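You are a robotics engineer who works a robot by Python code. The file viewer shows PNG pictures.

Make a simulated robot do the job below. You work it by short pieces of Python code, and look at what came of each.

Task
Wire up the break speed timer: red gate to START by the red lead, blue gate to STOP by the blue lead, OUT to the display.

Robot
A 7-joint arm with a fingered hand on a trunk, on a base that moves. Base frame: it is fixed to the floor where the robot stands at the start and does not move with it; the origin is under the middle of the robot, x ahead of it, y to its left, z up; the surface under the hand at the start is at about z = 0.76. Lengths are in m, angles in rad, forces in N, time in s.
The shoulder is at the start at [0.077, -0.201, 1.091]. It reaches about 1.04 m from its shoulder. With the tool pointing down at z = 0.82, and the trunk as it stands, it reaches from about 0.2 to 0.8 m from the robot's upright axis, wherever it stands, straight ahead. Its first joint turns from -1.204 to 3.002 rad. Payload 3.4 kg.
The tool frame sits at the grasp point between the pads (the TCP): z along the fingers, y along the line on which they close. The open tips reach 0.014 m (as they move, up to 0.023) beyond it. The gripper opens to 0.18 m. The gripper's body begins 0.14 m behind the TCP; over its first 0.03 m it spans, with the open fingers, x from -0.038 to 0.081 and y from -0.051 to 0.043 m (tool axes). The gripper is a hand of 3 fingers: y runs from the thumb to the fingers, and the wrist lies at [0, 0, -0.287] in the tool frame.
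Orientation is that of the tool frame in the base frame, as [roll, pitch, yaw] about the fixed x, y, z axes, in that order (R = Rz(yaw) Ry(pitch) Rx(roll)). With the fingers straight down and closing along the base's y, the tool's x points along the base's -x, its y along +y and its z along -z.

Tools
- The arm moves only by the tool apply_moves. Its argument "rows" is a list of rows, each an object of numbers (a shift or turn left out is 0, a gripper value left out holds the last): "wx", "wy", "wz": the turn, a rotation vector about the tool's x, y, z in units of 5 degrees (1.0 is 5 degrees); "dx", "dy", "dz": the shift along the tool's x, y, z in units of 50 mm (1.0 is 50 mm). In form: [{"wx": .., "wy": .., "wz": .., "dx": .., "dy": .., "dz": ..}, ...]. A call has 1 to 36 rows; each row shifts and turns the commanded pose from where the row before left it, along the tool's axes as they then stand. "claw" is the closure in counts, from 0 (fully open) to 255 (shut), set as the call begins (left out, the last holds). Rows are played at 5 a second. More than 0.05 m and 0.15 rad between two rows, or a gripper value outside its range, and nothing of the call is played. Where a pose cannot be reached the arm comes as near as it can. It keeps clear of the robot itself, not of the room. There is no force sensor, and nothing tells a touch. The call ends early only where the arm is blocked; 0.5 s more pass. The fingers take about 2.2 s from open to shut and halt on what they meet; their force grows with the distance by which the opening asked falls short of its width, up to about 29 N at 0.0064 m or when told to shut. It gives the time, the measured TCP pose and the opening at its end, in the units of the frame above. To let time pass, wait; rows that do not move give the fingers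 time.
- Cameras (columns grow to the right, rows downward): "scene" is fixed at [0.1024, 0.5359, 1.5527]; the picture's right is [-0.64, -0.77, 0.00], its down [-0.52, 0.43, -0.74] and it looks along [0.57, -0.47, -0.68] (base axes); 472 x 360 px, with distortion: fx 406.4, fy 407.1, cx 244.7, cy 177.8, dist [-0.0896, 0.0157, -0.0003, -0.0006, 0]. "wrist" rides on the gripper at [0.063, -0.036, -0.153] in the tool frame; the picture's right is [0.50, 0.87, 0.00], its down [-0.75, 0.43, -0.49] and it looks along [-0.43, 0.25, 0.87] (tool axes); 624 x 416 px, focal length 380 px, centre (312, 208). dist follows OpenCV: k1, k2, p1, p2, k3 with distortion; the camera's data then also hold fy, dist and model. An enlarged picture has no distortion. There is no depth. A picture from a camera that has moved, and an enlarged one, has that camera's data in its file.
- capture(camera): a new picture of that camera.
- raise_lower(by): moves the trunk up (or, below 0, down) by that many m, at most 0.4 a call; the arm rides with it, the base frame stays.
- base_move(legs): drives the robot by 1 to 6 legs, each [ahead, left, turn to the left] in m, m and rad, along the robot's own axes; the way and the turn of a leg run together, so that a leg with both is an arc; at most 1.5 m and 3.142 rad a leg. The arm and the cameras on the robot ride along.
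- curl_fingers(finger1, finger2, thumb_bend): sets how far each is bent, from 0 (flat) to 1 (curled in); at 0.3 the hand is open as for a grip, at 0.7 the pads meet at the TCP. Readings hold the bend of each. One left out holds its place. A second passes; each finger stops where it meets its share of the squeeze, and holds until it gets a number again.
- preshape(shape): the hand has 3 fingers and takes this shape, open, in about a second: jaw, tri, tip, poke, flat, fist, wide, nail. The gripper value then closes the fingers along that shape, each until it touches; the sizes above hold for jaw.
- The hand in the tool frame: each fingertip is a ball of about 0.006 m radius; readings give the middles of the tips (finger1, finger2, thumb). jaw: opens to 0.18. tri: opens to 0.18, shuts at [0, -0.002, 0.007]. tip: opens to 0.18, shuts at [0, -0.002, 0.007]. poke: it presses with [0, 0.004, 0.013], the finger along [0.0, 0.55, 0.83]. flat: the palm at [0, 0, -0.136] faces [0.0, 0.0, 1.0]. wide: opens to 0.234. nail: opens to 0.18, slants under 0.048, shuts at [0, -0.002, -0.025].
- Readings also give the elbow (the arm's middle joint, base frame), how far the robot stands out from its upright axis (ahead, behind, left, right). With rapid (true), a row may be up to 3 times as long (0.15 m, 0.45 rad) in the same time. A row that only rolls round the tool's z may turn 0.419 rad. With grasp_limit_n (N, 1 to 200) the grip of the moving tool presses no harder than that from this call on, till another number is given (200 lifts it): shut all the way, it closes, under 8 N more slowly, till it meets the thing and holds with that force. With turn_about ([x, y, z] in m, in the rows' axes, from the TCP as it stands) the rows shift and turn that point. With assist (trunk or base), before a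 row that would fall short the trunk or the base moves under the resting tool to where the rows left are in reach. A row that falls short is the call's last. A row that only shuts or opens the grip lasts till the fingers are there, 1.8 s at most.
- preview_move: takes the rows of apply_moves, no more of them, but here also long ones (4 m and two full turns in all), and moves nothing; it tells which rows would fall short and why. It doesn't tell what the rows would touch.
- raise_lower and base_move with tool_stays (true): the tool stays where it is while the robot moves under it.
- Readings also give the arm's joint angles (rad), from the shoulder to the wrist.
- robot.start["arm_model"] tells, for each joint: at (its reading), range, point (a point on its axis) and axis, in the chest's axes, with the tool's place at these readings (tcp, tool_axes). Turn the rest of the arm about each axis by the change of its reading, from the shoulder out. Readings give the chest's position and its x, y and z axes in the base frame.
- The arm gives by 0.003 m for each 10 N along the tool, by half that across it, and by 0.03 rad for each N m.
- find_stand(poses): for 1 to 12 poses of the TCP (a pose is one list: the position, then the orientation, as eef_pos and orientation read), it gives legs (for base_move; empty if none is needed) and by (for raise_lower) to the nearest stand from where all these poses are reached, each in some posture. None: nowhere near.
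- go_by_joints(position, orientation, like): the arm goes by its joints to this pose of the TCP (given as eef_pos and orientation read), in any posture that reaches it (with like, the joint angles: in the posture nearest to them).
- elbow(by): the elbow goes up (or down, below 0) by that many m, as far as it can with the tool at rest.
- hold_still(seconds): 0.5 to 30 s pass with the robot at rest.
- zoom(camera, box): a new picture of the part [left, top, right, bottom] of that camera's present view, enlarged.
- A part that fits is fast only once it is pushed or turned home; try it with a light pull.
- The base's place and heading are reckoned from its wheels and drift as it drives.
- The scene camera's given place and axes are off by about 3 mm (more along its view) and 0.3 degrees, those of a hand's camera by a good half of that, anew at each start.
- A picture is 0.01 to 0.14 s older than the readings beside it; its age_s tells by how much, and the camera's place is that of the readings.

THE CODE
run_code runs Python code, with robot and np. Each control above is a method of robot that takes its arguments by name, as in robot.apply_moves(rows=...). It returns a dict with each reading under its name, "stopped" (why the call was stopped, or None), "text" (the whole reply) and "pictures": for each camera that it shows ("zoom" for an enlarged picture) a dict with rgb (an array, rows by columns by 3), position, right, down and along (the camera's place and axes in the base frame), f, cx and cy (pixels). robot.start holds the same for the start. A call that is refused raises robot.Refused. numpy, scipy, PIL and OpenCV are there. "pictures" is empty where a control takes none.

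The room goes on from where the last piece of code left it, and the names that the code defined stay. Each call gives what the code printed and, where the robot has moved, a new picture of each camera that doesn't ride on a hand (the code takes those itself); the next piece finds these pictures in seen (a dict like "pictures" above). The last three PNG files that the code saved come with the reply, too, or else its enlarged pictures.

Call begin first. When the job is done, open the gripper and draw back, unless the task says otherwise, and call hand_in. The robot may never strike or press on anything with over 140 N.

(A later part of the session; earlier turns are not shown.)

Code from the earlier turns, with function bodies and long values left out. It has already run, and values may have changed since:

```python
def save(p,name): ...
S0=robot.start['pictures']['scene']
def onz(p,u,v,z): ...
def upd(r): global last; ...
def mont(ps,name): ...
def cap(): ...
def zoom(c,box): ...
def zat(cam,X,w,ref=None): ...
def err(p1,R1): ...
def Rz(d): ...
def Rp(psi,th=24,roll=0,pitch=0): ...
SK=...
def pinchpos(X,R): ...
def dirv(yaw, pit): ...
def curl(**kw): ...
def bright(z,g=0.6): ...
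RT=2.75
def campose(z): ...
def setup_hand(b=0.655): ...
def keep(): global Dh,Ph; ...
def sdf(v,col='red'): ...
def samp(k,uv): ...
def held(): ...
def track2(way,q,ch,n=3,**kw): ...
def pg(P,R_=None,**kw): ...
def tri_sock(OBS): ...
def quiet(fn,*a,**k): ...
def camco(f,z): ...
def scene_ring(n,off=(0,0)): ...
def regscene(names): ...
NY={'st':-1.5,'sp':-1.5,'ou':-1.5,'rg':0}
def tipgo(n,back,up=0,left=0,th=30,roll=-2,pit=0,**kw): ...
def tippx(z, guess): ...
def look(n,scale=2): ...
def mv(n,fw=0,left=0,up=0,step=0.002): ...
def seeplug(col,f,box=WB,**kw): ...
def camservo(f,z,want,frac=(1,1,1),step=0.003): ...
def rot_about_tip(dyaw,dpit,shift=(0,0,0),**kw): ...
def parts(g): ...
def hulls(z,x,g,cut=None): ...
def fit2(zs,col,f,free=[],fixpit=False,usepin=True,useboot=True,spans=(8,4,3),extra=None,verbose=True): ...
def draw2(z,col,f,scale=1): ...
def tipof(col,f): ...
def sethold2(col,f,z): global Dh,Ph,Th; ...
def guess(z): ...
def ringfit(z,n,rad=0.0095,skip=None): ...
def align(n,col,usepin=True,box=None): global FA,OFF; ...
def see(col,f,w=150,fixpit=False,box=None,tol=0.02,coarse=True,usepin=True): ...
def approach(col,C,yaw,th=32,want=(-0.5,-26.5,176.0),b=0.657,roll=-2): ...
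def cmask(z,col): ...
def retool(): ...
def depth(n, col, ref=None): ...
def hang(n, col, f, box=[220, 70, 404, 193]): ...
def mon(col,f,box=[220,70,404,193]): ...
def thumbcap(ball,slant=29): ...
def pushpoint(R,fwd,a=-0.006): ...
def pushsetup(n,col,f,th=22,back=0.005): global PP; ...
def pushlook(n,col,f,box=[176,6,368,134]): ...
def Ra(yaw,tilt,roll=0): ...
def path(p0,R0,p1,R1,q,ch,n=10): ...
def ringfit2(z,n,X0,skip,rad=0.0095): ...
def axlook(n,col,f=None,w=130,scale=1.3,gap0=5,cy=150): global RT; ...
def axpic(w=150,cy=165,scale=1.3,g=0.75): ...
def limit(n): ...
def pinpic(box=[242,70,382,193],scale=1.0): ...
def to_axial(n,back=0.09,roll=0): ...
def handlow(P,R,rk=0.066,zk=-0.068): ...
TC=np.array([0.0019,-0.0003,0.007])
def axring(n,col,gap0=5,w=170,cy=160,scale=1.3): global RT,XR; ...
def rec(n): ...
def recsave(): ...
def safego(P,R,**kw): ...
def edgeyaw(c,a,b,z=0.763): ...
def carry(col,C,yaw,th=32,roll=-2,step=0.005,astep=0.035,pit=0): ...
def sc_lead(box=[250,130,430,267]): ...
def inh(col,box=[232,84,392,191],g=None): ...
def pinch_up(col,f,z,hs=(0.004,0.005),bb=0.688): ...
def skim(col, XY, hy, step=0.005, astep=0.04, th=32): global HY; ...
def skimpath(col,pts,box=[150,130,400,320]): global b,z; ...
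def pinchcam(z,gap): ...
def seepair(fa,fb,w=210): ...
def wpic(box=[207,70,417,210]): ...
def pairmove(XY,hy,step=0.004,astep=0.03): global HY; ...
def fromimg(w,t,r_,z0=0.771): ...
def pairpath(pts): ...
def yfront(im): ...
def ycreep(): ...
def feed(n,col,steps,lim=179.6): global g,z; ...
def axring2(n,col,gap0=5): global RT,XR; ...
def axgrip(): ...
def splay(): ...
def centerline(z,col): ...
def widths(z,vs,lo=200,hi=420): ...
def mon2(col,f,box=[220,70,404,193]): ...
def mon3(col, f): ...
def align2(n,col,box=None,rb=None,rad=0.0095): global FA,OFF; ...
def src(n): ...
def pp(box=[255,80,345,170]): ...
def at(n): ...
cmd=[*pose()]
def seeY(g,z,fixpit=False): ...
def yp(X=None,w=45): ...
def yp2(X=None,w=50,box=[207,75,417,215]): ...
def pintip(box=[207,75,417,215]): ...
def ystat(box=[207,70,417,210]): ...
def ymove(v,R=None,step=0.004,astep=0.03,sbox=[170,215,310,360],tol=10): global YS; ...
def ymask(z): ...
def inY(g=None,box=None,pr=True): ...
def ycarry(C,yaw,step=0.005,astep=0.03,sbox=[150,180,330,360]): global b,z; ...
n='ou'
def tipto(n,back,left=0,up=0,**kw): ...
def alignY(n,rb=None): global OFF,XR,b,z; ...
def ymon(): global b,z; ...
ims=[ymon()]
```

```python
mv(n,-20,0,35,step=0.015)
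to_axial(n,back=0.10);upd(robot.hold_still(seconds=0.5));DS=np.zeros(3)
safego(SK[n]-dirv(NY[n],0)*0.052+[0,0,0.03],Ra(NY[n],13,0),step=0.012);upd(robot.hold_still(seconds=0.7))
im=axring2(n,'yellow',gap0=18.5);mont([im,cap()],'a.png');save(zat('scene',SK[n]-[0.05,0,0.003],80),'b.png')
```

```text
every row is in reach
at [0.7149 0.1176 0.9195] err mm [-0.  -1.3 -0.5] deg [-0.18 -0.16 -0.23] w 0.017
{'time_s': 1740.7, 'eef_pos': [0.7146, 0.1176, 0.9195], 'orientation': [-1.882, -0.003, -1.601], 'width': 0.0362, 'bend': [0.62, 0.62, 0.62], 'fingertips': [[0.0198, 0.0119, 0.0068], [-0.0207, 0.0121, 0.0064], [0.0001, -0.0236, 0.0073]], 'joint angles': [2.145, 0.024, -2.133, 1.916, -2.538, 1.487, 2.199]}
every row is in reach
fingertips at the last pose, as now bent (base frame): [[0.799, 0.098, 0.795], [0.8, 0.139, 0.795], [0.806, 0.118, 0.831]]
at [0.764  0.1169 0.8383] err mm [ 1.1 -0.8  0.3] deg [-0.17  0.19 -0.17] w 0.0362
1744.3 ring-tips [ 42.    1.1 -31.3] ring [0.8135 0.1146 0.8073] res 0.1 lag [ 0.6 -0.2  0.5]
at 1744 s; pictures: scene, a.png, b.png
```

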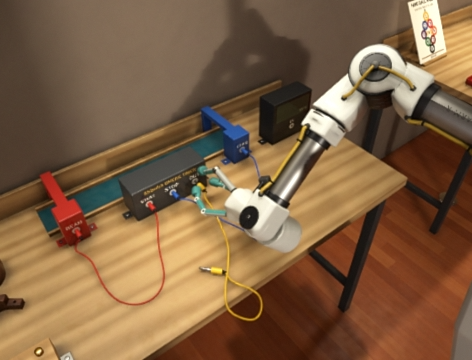

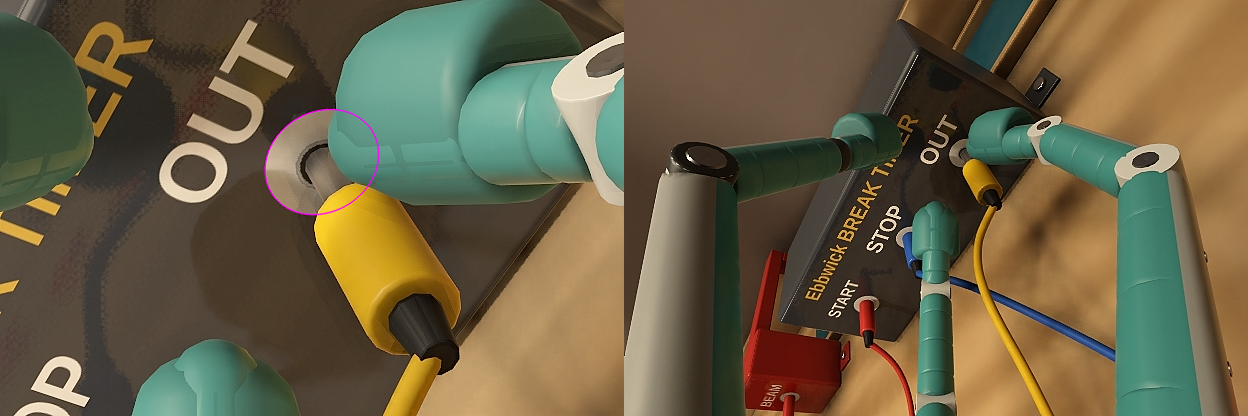

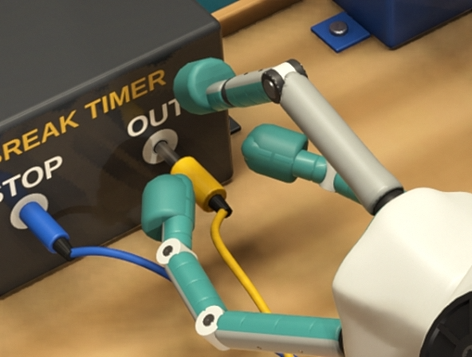

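```python
DS=XR-SK[n]
Rr=Ra(NY[n],12,0);T=XR-dirv(NY[n],0)*0.038+[0,0,0.012]
safego(T-Rr@TC,Rr,step=0.006);upd(robot.hold_still(seconds=0.6))
im=axring2(n,'yellow',gap0=18.5);DS=XR-SK[n]
mv(n,RT[0]-37.5,RT[1],RT[2]-0.5,step=0.004);upd(robot.hold_still(seconds=0.5))
im=axring(n,'yellow',gap0=18.5)
def axplug(n,gap):
    z=zoom('wrist',[312-85,160-57,312+85,160+57]);pz,Rz_=campose(z);T=pz+Rz_@TC
    g=(XR-dirv(NY[n],2)*(0.013+gap/1000),NY[n],2)
    g=fit2([z],'yellow',g,useboot=False,usepin=False,spans=(10,6,4,3),verbose=False)
    print('plug-tips',np.round(Rz(NY[n]).T@(g[0]-T)*1000,1),round(g[1]-NY[n],1),round(g[2],1),'ring-plug',np.round(Rz(NY[n]).T@(XR-g[0])*1000,1))
    return draw2(dict(z,rgb=bright(z,0.8)),'yellow',g,1.3)
mont([im[:,150:650],axplug(n,18.5)[:,150:650],zat('scene',SK[n]-[0.04,0,0.003],60)],'a.png')
```

```text
at [0.7669 0.1179 0.8199] err mm [-1.7  0.2 -0.5] deg [-0.05  0.1  -0.  ] w 0.0362
1746.0 ring-tips [ 36.6   0.  -13.6] ring [0.8119 0.1144 0.8078] res 0.14 lag [-0.9  0.  -0.5]
1748.2 ring-tips [37.4  0.2  0.8] ring [0.8131 0.1141 0.8077] res 0.15 lag [-0.1 -0.4  0.1] w 0.0362
plug-tips [ 4.4 -0.6  0.5] 0.4 1.2 ring-plug [33.1  0.8  0.2]
at 1748 s; pictures: scene, a.png
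```

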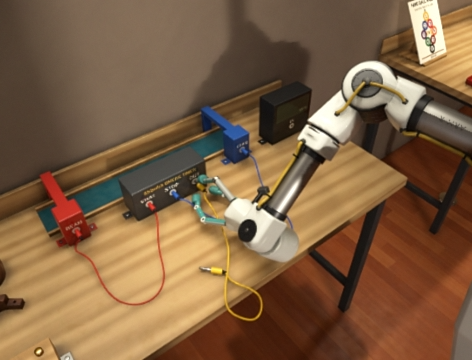

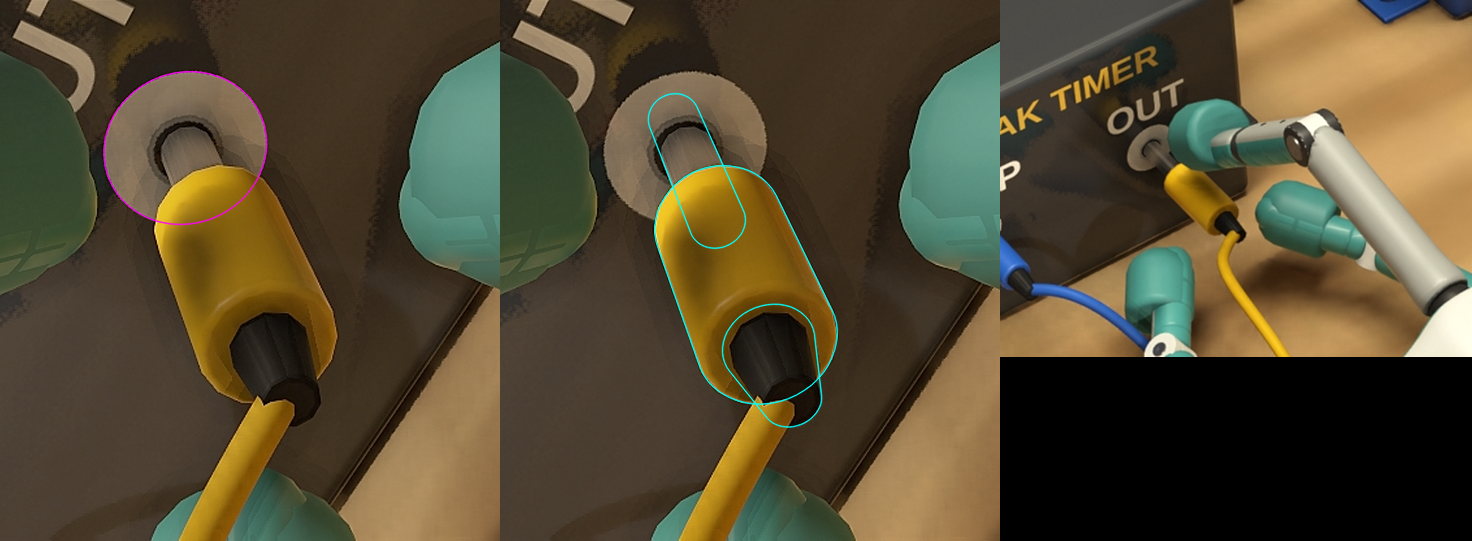

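```python
ims=[];sc=[]
mv(n,-1.0,0,0)
upd(robot.apply_moves(rows=[{}]*3,claw=228,grasp_limit_n=8));upd(robot.hold_still(seconds=0.5));rec(n)
upd(robot.apply_moves(rows=[{}]*5,claw=255,grasp_limit_n=8));upd(robot.hold_still(seconds=0.7));rec(n)
if not splay():
    mv(n,0,0,0.6)
    limit(16);upd(robot.hold_still(seconds=0.7));rec(n)
recsave();im=axring(n,'yellow',gap0=18.5);save(dict(rgb=im),'b.png')
```

```text
1751.4 [[0.0135, 0.0076, 0.007], [-0.0136, 0.008, 0.0076], [-0.0002, -0.016, 0.0075]] 0.0183 at [-42.7  -0.6  -1.8] lag [-0.8  1.   1.2]
1753.9 [[0.0094, 0.0049, 0.0072], [-0.0113, 0.0054, 0.0067], [-0.0004, -0.0085, 0.0066]] 0.0088 at [-42.5  -0.6  -1.8] lag [-0.6  1.   1.2]
1756.0 [[0.0088, 0.005, 0.0073], [-0.0105, 0.0061, 0.0071], [-0.0004, -0.0085, 0.0066]] 0.0085 at [-43.1  -0.9  -1.9] lag [-1.2  0.7  0.5]
1756.0 ring-tips [38.2  0.1  0.9] ring [0.8124 0.1147 0.8071] res 0.15 lag [-1.2  0.7  0.5] w 0.0085
at 1756 s; pictures: scene, a.png, b.png
```

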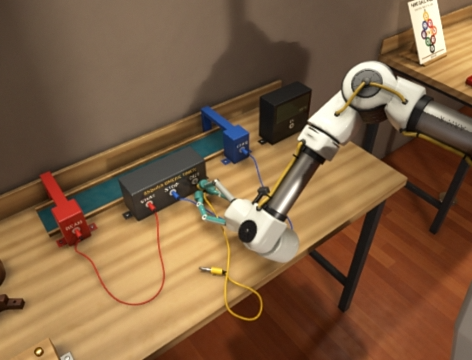

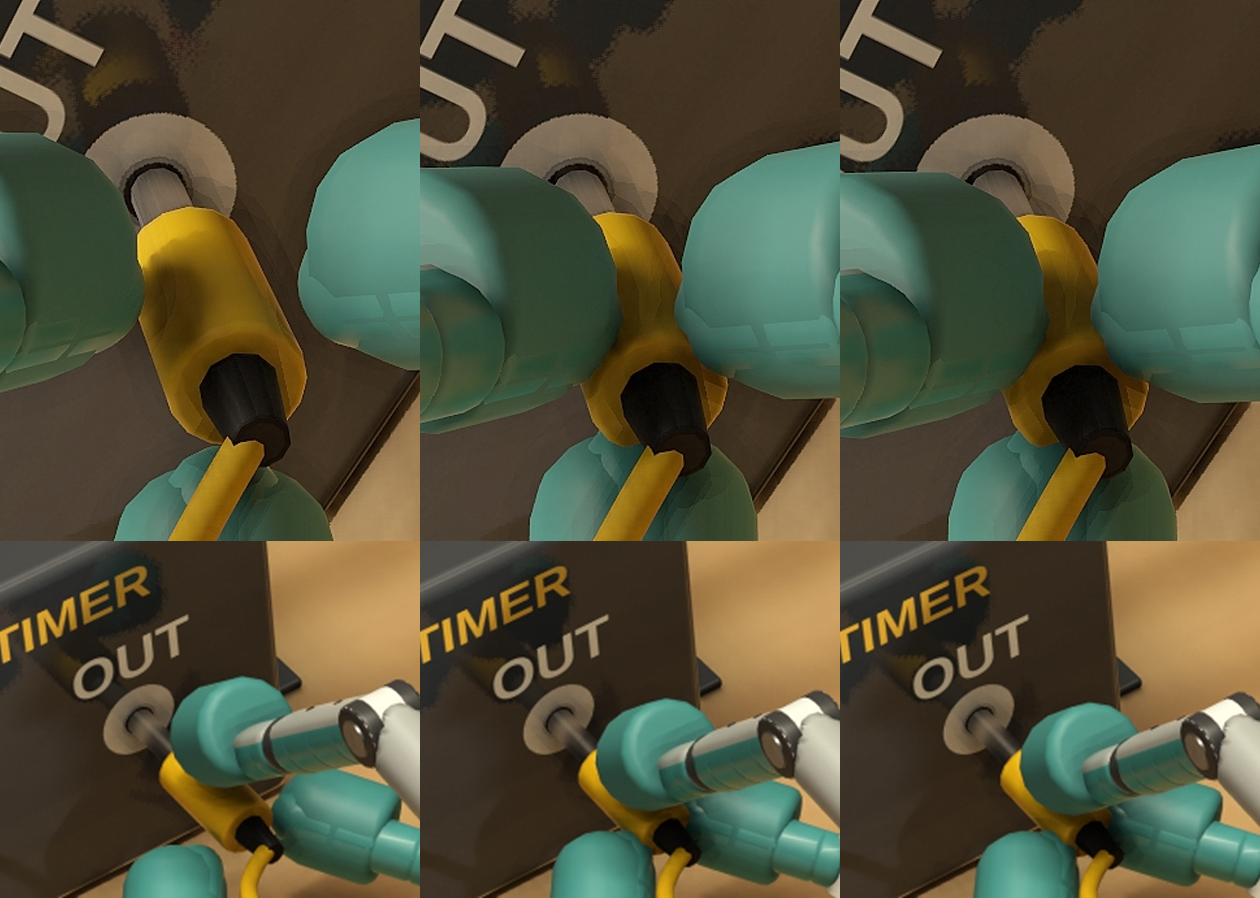

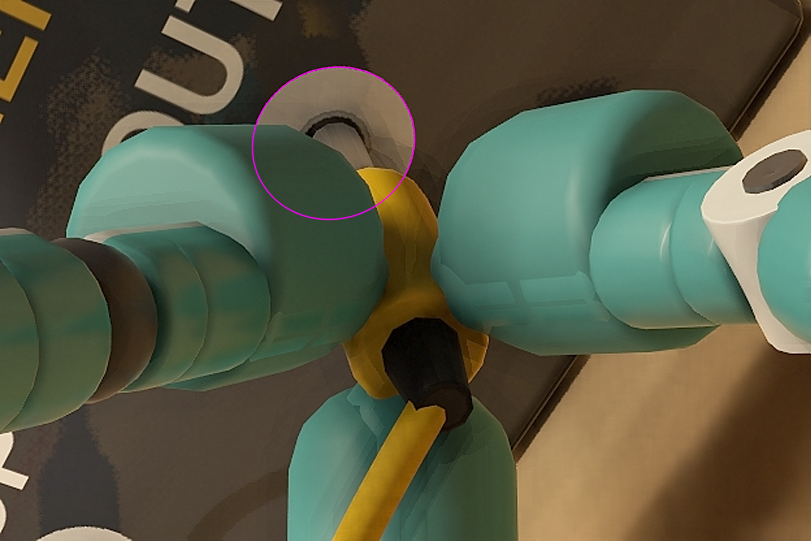

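```python
def push(n,steps,lim=0.0065,col='yellow'):
    global ims,sc
    ims=[];sc=[]
    for s in steps:
        mv(n,*s);rec(n);axring(n,col,gap0=max(0,RT[0]-20-s[0]))
        if splay() or err(*cmd)[0][0]<-lim: break
    ims=ims[-4:];sc=sc[-4:];recsave()
push(n,[(1,0,1.3),(3,0,0.2),(3,0,0.2),(3,0,0.2)])
```

```text
1757.3 [[0.0093, 0.0063, 0.0073], [-0.0105, 0.0061, 0.0071], [-0.0005, -0.0081, 0.0066]] 0.0086 at [-41.8  -3.6  -0.8] lag [-0.9 -1.9  0.3]
1757.3 ring-tips [38.6  0.1 -0.7] ring [0.8134 0.115  0.8074] res 0.15 lag [-0.8 -2.   0.3] w 0.0086
1758.5 [[0.0093, 0.0063, 0.0073], [-0.0103, 0.0071, 0.0065], [-0.0005, -0.0081, 0.0066]] 0.0087 at [-39.7  -0.9  -2.2] lag [-1.8  0.7 -1.3]
1758.5 ring-tips [36.6 -0.3 -1. ] ring [0.8135 0.1142 0.8072] res 0.15 lag [-1.8  0.7 -1.3] w 0.0087
1759.7 [[0.0093, 0.0063, 0.0073], [-0.0103, 0.0071, 0.0065], [-0.0005, -0.0081, 0.0066]] 0.0087 at [-37.3  -1.8  -1.9] lag [-2.4 -0.1 -1.2]
1759.7 ring-tips [33.5 -0.5 -1. ] ring [0.8136 0.1144 0.8076] res 0.17 lag [-2.4 -0.1 -1.2] w 0.0087
1761.1 [[0.0093, 0.0063, 0.0073], [-0.0103, 0.0071, 0.0065], [-0.0005, -0.0081, 0.0066]] 0.0087 at [-33.9  -2.1   0.9] lag [-2.  -0.4  1.4]
1761.1 ring-tips [31.1 -0.1 -1.3] ring [0.8138 0.1148 0.8081] res 0.19 lag [-2.  -0.4  1.4] w 0.0087
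at 1761 s; pictures: scene, a.png
```

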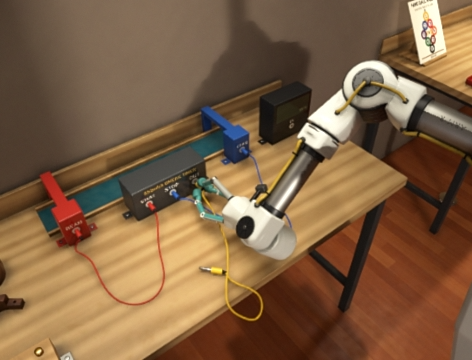

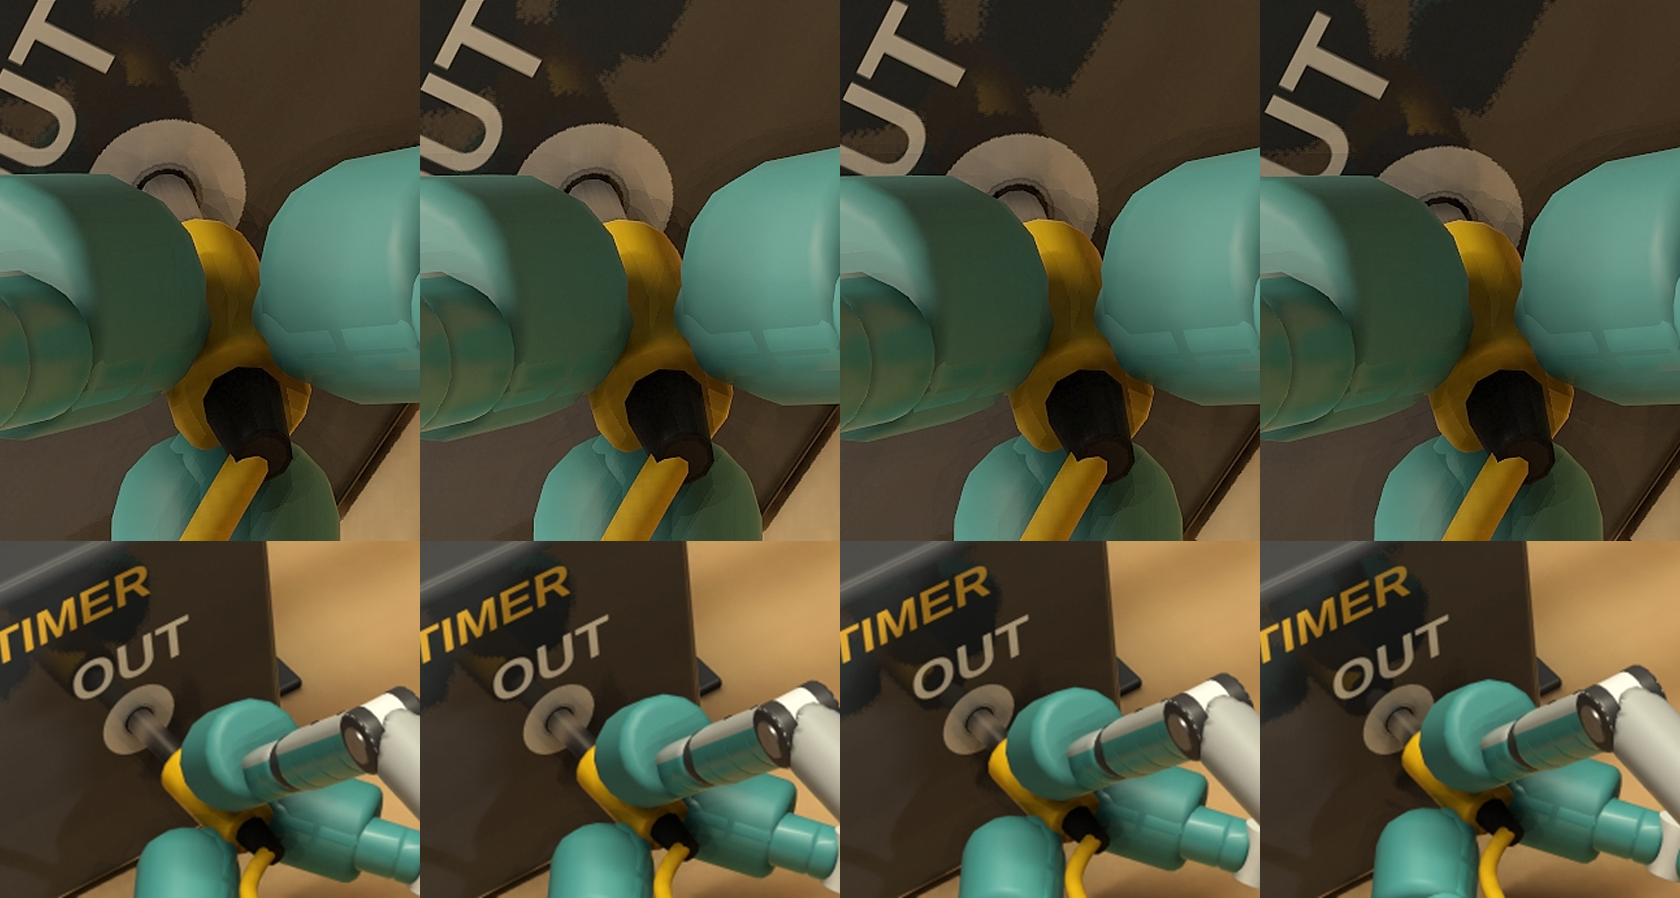

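```python
push(n,[(3,0,-0.3),(3,0,0),(3,0,0),(3,0,0)],lim=0.005)
```

```text
1762.2 [[0.0093, 0.0063, 0.0073], [-0.0103, 0.0071, 0.0065], [-0.0005, -0.0081, 0.0066]] 0.009 at [-33.2  -2.   -1.1] lag [-4.3 -0.2 -0.3]
1762.2 ring-tips [29.5 -0.4 -0.9] ring [0.8137 0.1142 0.8073] res 0.19 lag [-4.3 -0.3 -0.3] w 0.009
1763.4 [[0.0093, 0.0063, 0.0073], [-0.0103, 0.0071, 0.0065], [-0.0005, -0.0081, 0.0066]] 0.0094 at [-31.2  -1.5  -0. ] lag [-5.3  0.3  0.8]
1763.4 ring-tips [28.4 -0.5 -1. ] ring [0.8133 0.1143 0.8069] res 0.18 lag [-5.3  0.1  0.8] w 0.0094
at 1763 s; pictures: scene, a.png
```

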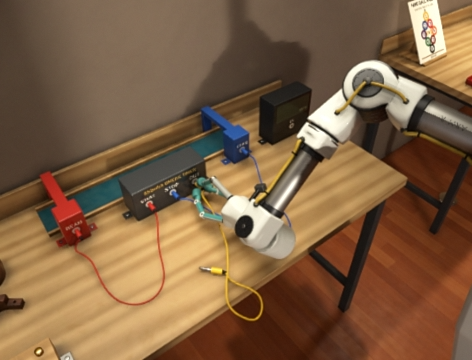

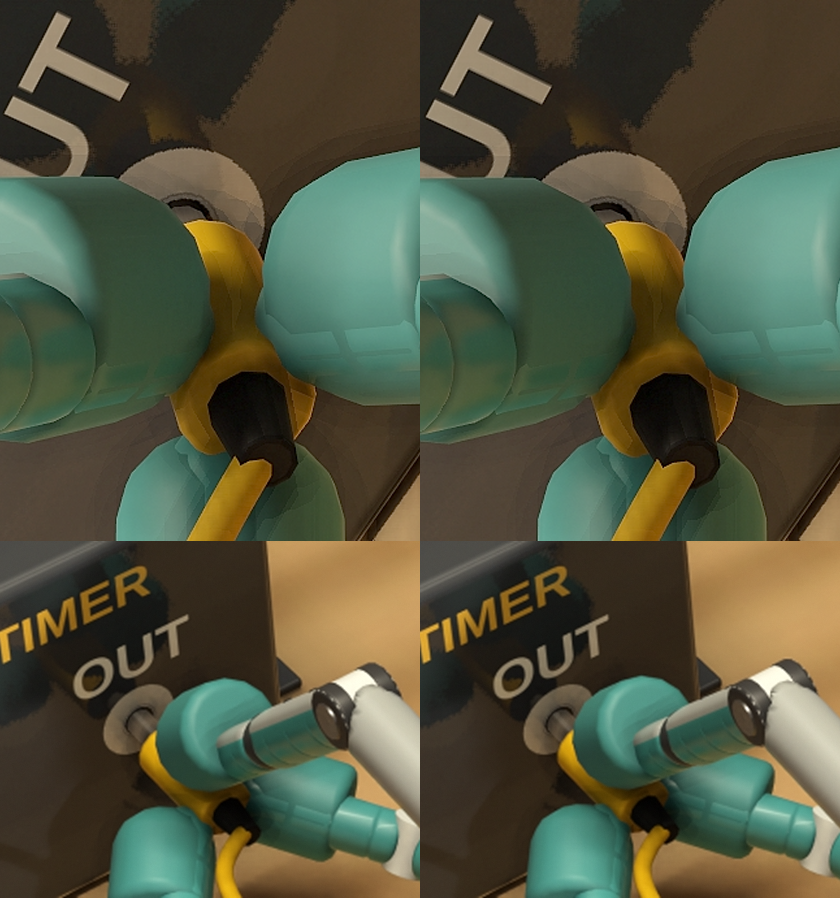

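```python
save(dict(rgb=axplug(n,11)),'b.png')
push(n,[(0.5,0,1.0),(1,0,0.6),(1,0,0),(1,0,0)],lim=0.0075)
```

```text
plug-tips [ 4.1 -0.2 -1.1] -1.3 1.4 ring-plug [24.3 -0.3  0.1]
1764.2 [[0.0093, 0.0063, 0.0073], [-0.0103, 0.0071, 0.0065], [-0.0005, -0.0081, 0.0066]] 0.0093 at [-30.6  -1.1  -0.1] lag [-5.2  0.7 -0.3]
1764.2 ring-tips [27.7 -0.6 -1. ] ring [0.813  0.1143 0.807 ] res 0.2 lag [-5.2  0.5 -0.3] w 0.0093
1765.2 [[0.0093, 0.0063, 0.0073], [-0.0103, 0.0071, 0.0065], [0.0004, -0.0084, 0.0061]] 0.0089 at [-28.7  -1.8  -0.2] lag [-4.3 -0.1 -1. ]
1765.2 ring-tips [25.9  0.  -2.1] ring [0.814  0.1141 0.8081] res 0.18 lag [-4.3 -0.2 -1. ] w 0.0089
1766.2 [[0.0093, 0.0063, 0.0073], [-0.0103, 0.0071, 0.0065], [0.0004, -0.0084, 0.0061]] 0.0089 at [-28.2  -1.9  -0.3] lag [-4.8 -0.2 -1.1]
1766.2 ring-tips [25.1 -0.  -2. ] ring [0.8137 0.114  0.8083] res 0.16 lag [-4.8 -0.3 -1.1] w 0.0089
1767.1 [[0.0093, 0.0063, 0.0073], [-0.0103, 0.0071, 0.0065], [0.0004, -0.0084, 0.0061]] 0.0089 at [-28.6  -1.3   0.7] lag [-6.2  0.5 -0.1]
1767.1 ring-tips [24.4 -0.2 -1.8] ring [0.8135 0.115  0.8072] res 0.17 lag [-6.2  0.3 -0.1] w 0.0089
at 1767 s; pictures: scene, b.png, a.png
```

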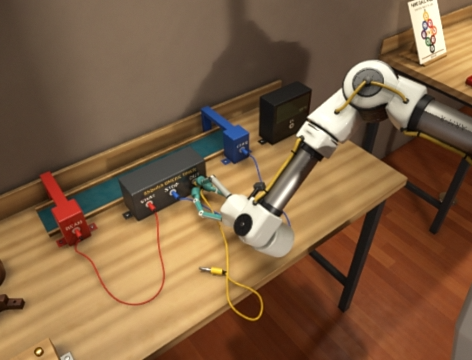

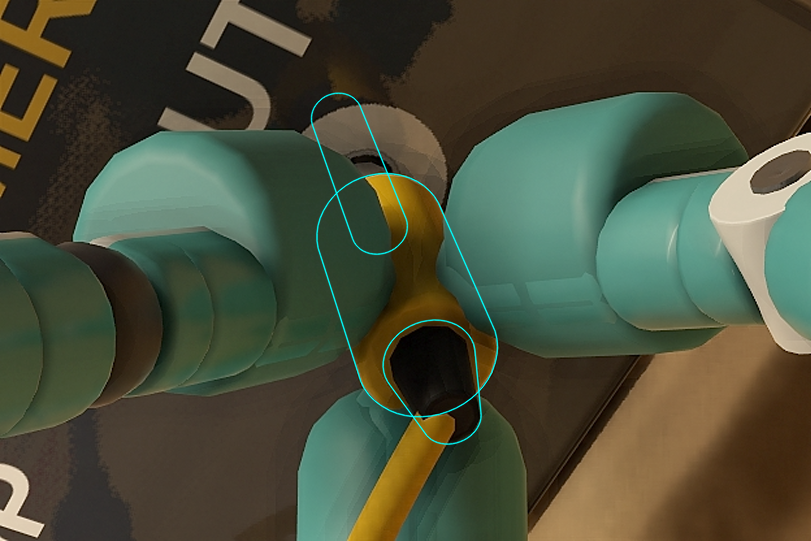

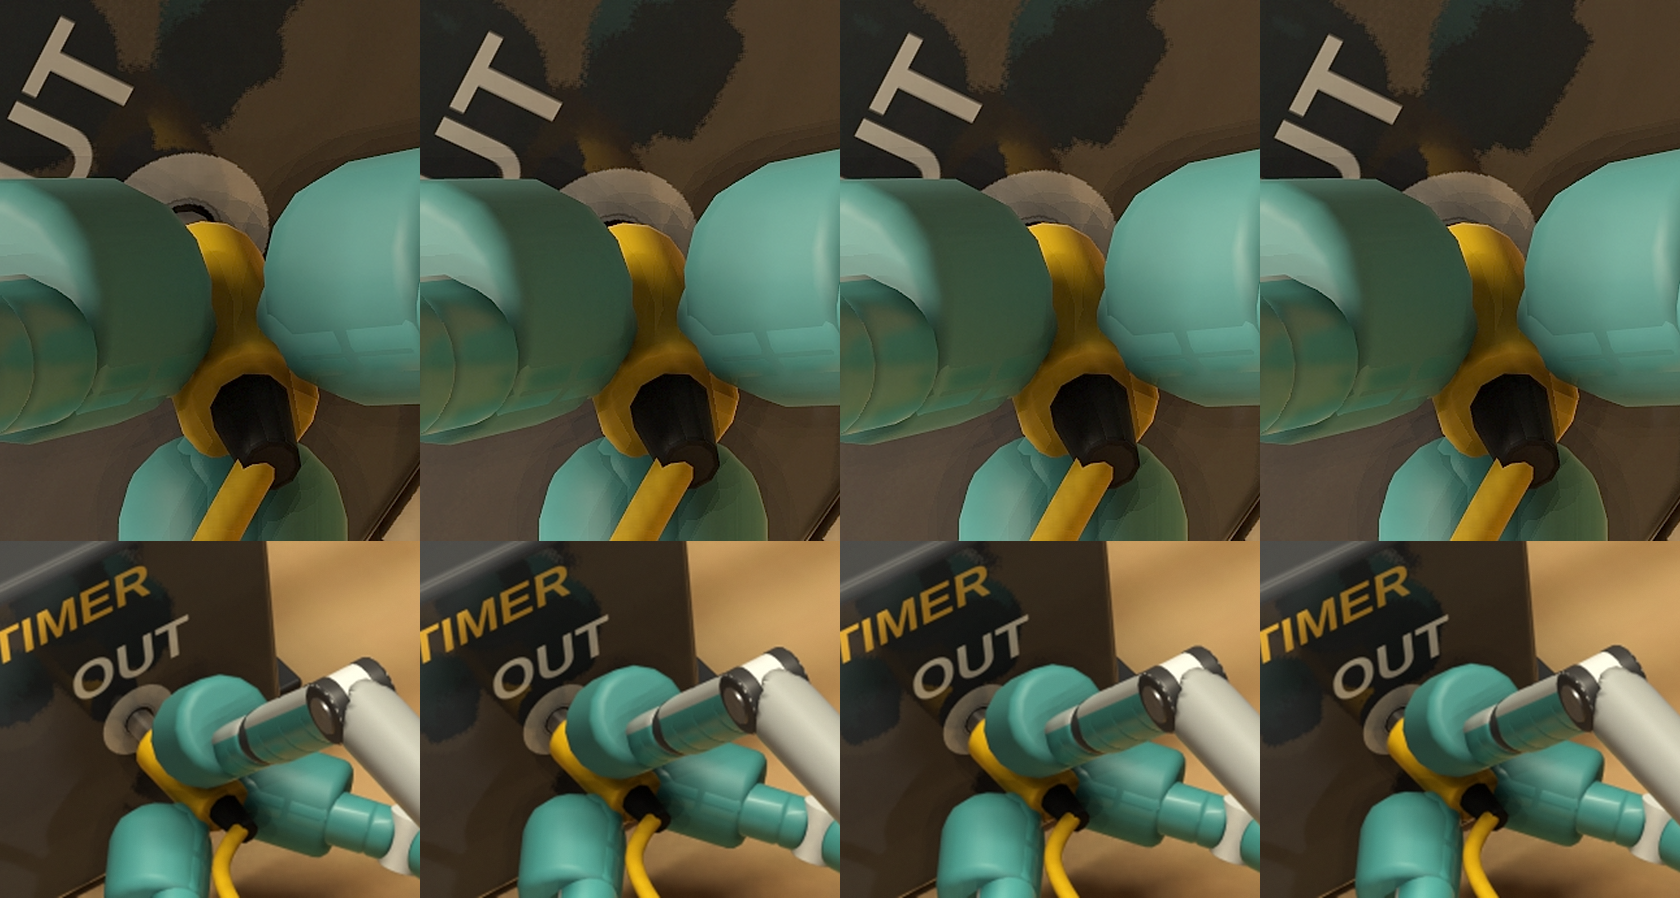

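```python
push(n,[(1,0,0.3),(1,0,0),(1,0,0),(1,0,0)],lim=0.0075)
```

```text
!!! LARGE ERROR [-0.0071  0.0005 -0.0004] [-0.081   0.4067 -0.0013]
1767.9 [[0.0093, 0.0063, 0.0073], [-0.0103, 0.0071, 0.0065], [0.0004, -0.0084, 0.0061]] 0.0089 at [-26.8  -1.3   1.2] lag [-5.4  0.5  0.1]
1767.9 ring-tips [23.5 -0.3 -1.6] ring [0.8131 0.1149 0.8073] res 0.2 lag [-5.4  0.3  0.1] w 0.0089
1769.1 [[0.0093, 0.0063, 0.0073], [-0.0103, 0.0071, 0.0065], [0.0001, -0.0071, 0.0058]] 0.0089 at [-24.   -1.1   0.2] lag [-3.6  0.6 -0.9]
1769.1 ring-tips [20.8 -0.5 -1.7] ring [0.8134 0.1139 0.807 ] res 0.22 lag [-3.6  0.5 -0.9] w 0.0089
1770.0 [[0.0093, 0.0063, 0.0073], [-0.0103, 0.0071, 0.0065], [-0.0003, -0.0082, 0.0058]] 0.0089 at [-25.1  -2.   -0. ] lag [-5.7 -0.3 -1.1]
1770.0 ring-tips [21.4 -0.1 -2. ] ring [0.8139 0.1127 0.8074] res 0.23 lag [-5.7 -0.4 -1.1] w 0.0089
1771.0 [[0.0093, 0.0063, 0.0073], [-0.0103, 0.0071, 0.0065], [-0.0003, -0.0082, 0.0058]] 0.0094 at [-22.8  -2.2   0.4] lag [-4.4 -0.4 -0.7]
1771.0 ring-tips [19.1 -0.6 -1.6] ring [0.8131 0.1139 0.8073] res 0.19 lag [-4.4 -0.6 -0.7] w 0.0094
at 1771 s; pictures: scene, a.png
```

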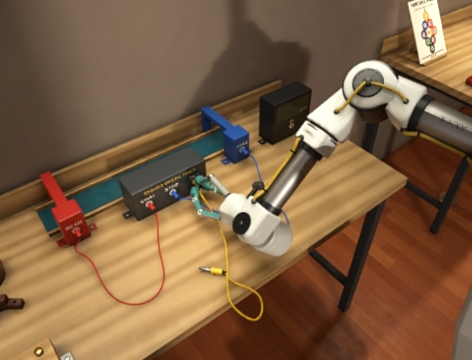

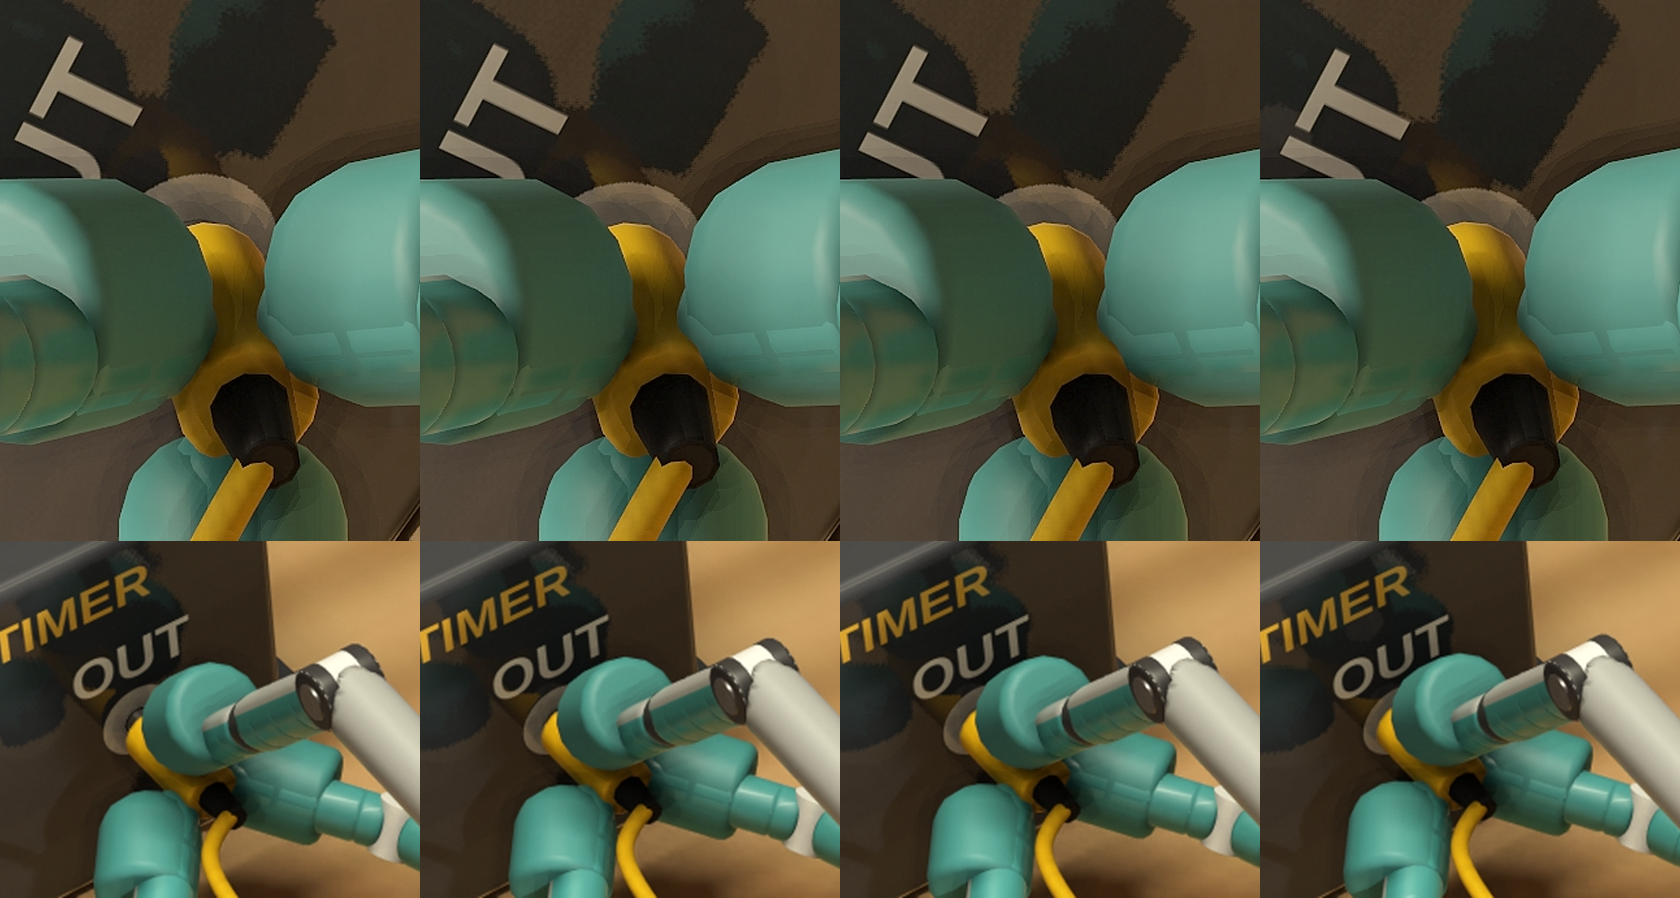

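```python
push(n,[(1.5,0,0),(1.5,0,0),(1,0,0),(1,0,0)],lim=0.007)
```

```text
1771.8 [[0.0093, 0.0063, 0.0073], [-0.0103, 0.0071, 0.0065], [-0.0003, -0.0082, 0.0058]] 0.0094 at [-21.8  -1.6   0.1] lag [-4.9  0.2 -1. ]
1771.8 ring-tips [16.7 -0.9 -1.2] ring [0.812  0.1136 0.8078] res 0.26 lag [-4.9  0.1 -1. ] w 0.0094
1772.7 [[0.0093, 0.0063, 0.0073], [-0.0103, 0.0071, 0.0065], [-0.0003, -0.0072, 0.0059]] 0.0093 at [-21.5  -1.6   0.4] lag [-6.1  0.1 -0.7]
1772.7 ring-tips [16.3 -0.9 -1.6] ring [0.8118 0.1137 0.8082] res 0.18 lag [-6.1 -0.  -0.7] w 0.0093
!!! LARGE ERROR [-0.007   0.0002 -0.0007] [-0.078   0.5212 -0.0014]
1773.5 [[0.0093, 0.0063, 0.0073], [-0.0103, 0.0071, 0.0065], [-0.0003, -0.0072, 0.0059]] 0.0092 at [-20.3  -0.7   0.2] lag [-5.9  1.1 -0.9]
1773.5 ring-tips [16.4 -0.8 -1.6] ring [0.8121 0.1138 0.8081] res 0.17 lag [-5.9  0.9 -0.9] w 0.0092
1774.4 [[0.0093, 0.0063, 0.0073], [-0.0103, 0.0071, 0.0065], [-0.0003, -0.0072, 0.0059]] 0.0092 at [-20.2  -0.7   0.1] lag [-6.8  1.1 -1. ]
1774.4 ring-tips [16.3 -0.8 -1.5] ring [0.812  0.1138 0.808 ] res 0.17 lag [-6.8  0.9 -1. ] w 0.0092
at 1774 s; pictures: scene, a.png
```

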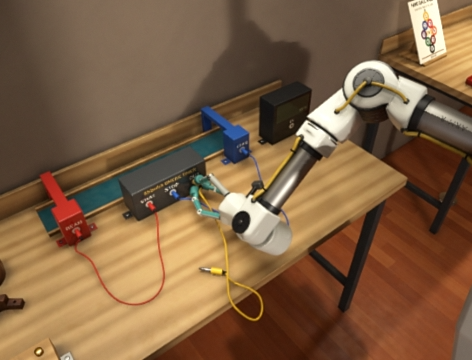

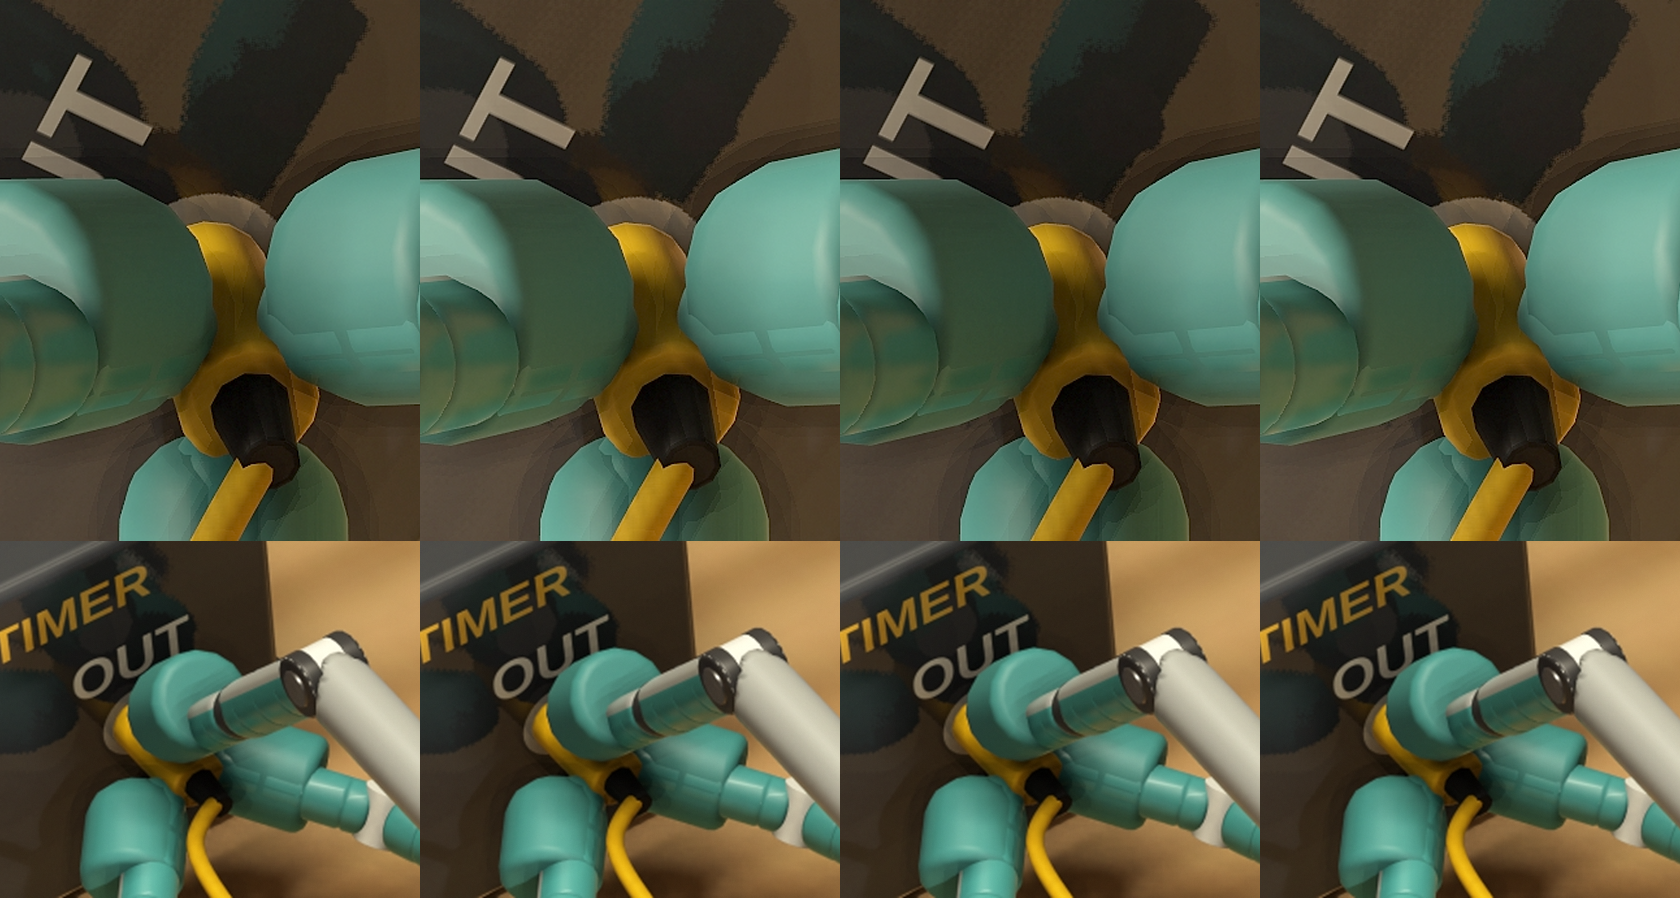

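```python
ims=[];sc=[]
mv(n,-7.5,0,-1.5);rec(n);axring(n,'yellow',gap0=0)
mv(n,-2.5,0,0);rec(n);axring(n,'yellow',gap0=0)
mv(n,8,0,1.2);axring(n,'yellow',gap0=0);mv(n,-5.5,0,-1.2)
upd(robot.apply_moves(rows=[{}]*4,claw=200));upd(robot.hold_still(seconds=0.6));rec(n);recsave()
mv(n,-3,0,25,step=0.005);k=zat('scene',SK[n]-[0.04,0,0.003],70)
mv(n,-10,0,25,step=0.008);k2=zat('scene',SK[n]-[0.04,0,0.003],70)
mont([k,k2],'b.png')
```

```text
1776.2 [[0.0093, 0.0063, 0.0073], [-0.0103, 0.0071, 0.0065], [-0.0004, -0.0069, 0.0059]] 0.0091 at [-21.5  -1.9   0.3] lag [-0.6 -0.2  0.7]
1776.2 ring-tips [17.3 -0.2 -1.1] ring [0.8124 0.114  0.8078] res 0.14 lag [-0.6 -0.2  0.7] w 0.0091
1777.4 [[0.0093, 0.0063, 0.0073], [-0.0103, 0.0071, 0.0065], [-0.0004, -0.0069, 0.0059]] 0.0089 at [-21.8  -2.1   0.1] lag [ 1.6 -0.5  0.5]
1777.4 ring-tips [17.8  0.1 -0.9] ring [0.8126 0.1141 0.8077] res 0.12 lag [ 1.6 -0.4  0.5] w 0.0089
1779.1 ring-tips [16.5 -0.6 -1.4] ring [0.812  0.1138 0.8076] res 0.18 lag [-5.   0.6 -1. ] w 0.0092
1783.0 [[0.0219, 0.0129, 0.0075], [-0.0219, 0.0134, 0.007], [0.0, -0.0256, 0.0072]] 0.0399 at [-21.7  -1.1  -0.6] lag [-0.8  0.6 -0.2]
at 1788 s; pictures: scene, a.png, b.png
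```

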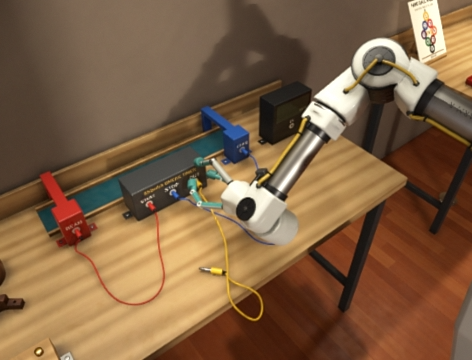

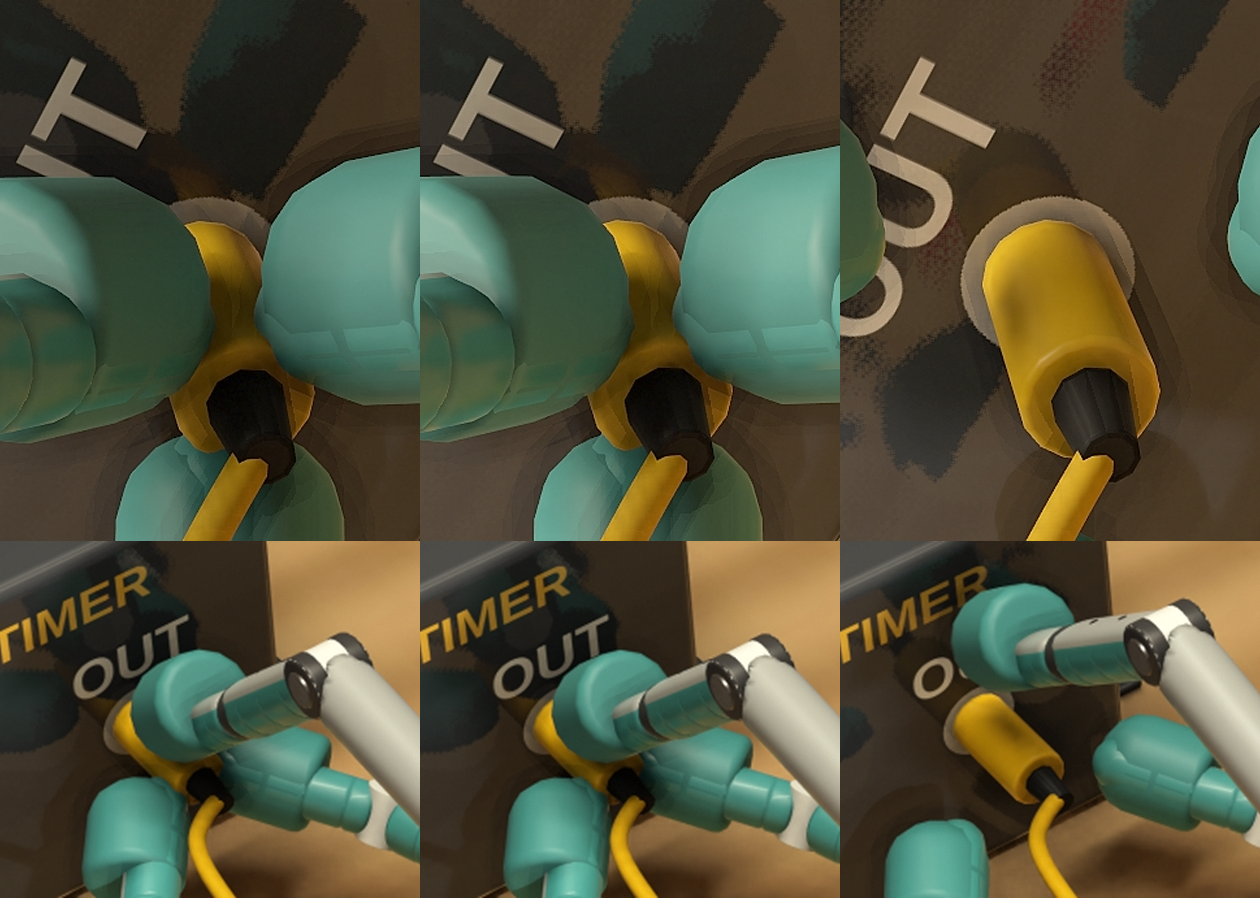

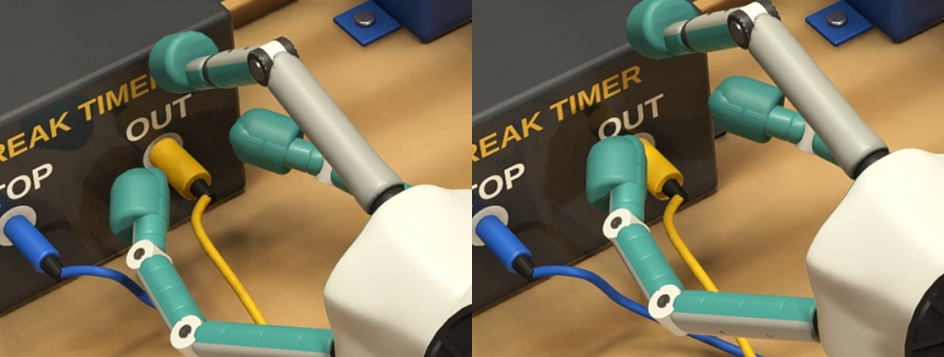

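```python
mv(n,-30,0,40,step=0.015)
P=np.array([0.68,0.14,0.95])
safego(P,cmd[1],step=0.02,quiet=True)
safego(P,Rp(25,25,-2),step=0.02,astep=0.08)
setup_hand(0.62)
A0=onz(S0,217,271,0.769);print(A0)
R=Rp(38,25,-2)
safego(pinchpos([A0[0]-0.01,A0[1]-0.01,0.85],R),R,step=0.02);upd(robot.hold_still(seconds=1))
c=cap();z=zat('wrist',A0,180,c);Z0=z;mont([c,z],'a.png');mont([zoom('scene',[190,245,280,330]),zat('scene',A0-[0.02,0.01,0],45)],'b.png')
```

```text
at [0.6792 0.1409 0.9508] err mm [-0.8  0.9  0.8] deg [-0.11 -0.2   0.25] w 0.04
bend [0.64, 0.74, 0.62] tips [[0.019, 0.0117, 0.0048], [-0.0072, 0.0046, -0.0251], [0.0, -0.0212, 0.0055]] gap 0.026
[0.5576 0.2428 0.769 ]
at [0.5414 0.2264 0.852 ] err mm [ 1.2 -0.8 -2. ] deg [-0.11 -0.23 -0.17] w 0.0273
at 1811 s; pictures: scene, a.png, b.png
```

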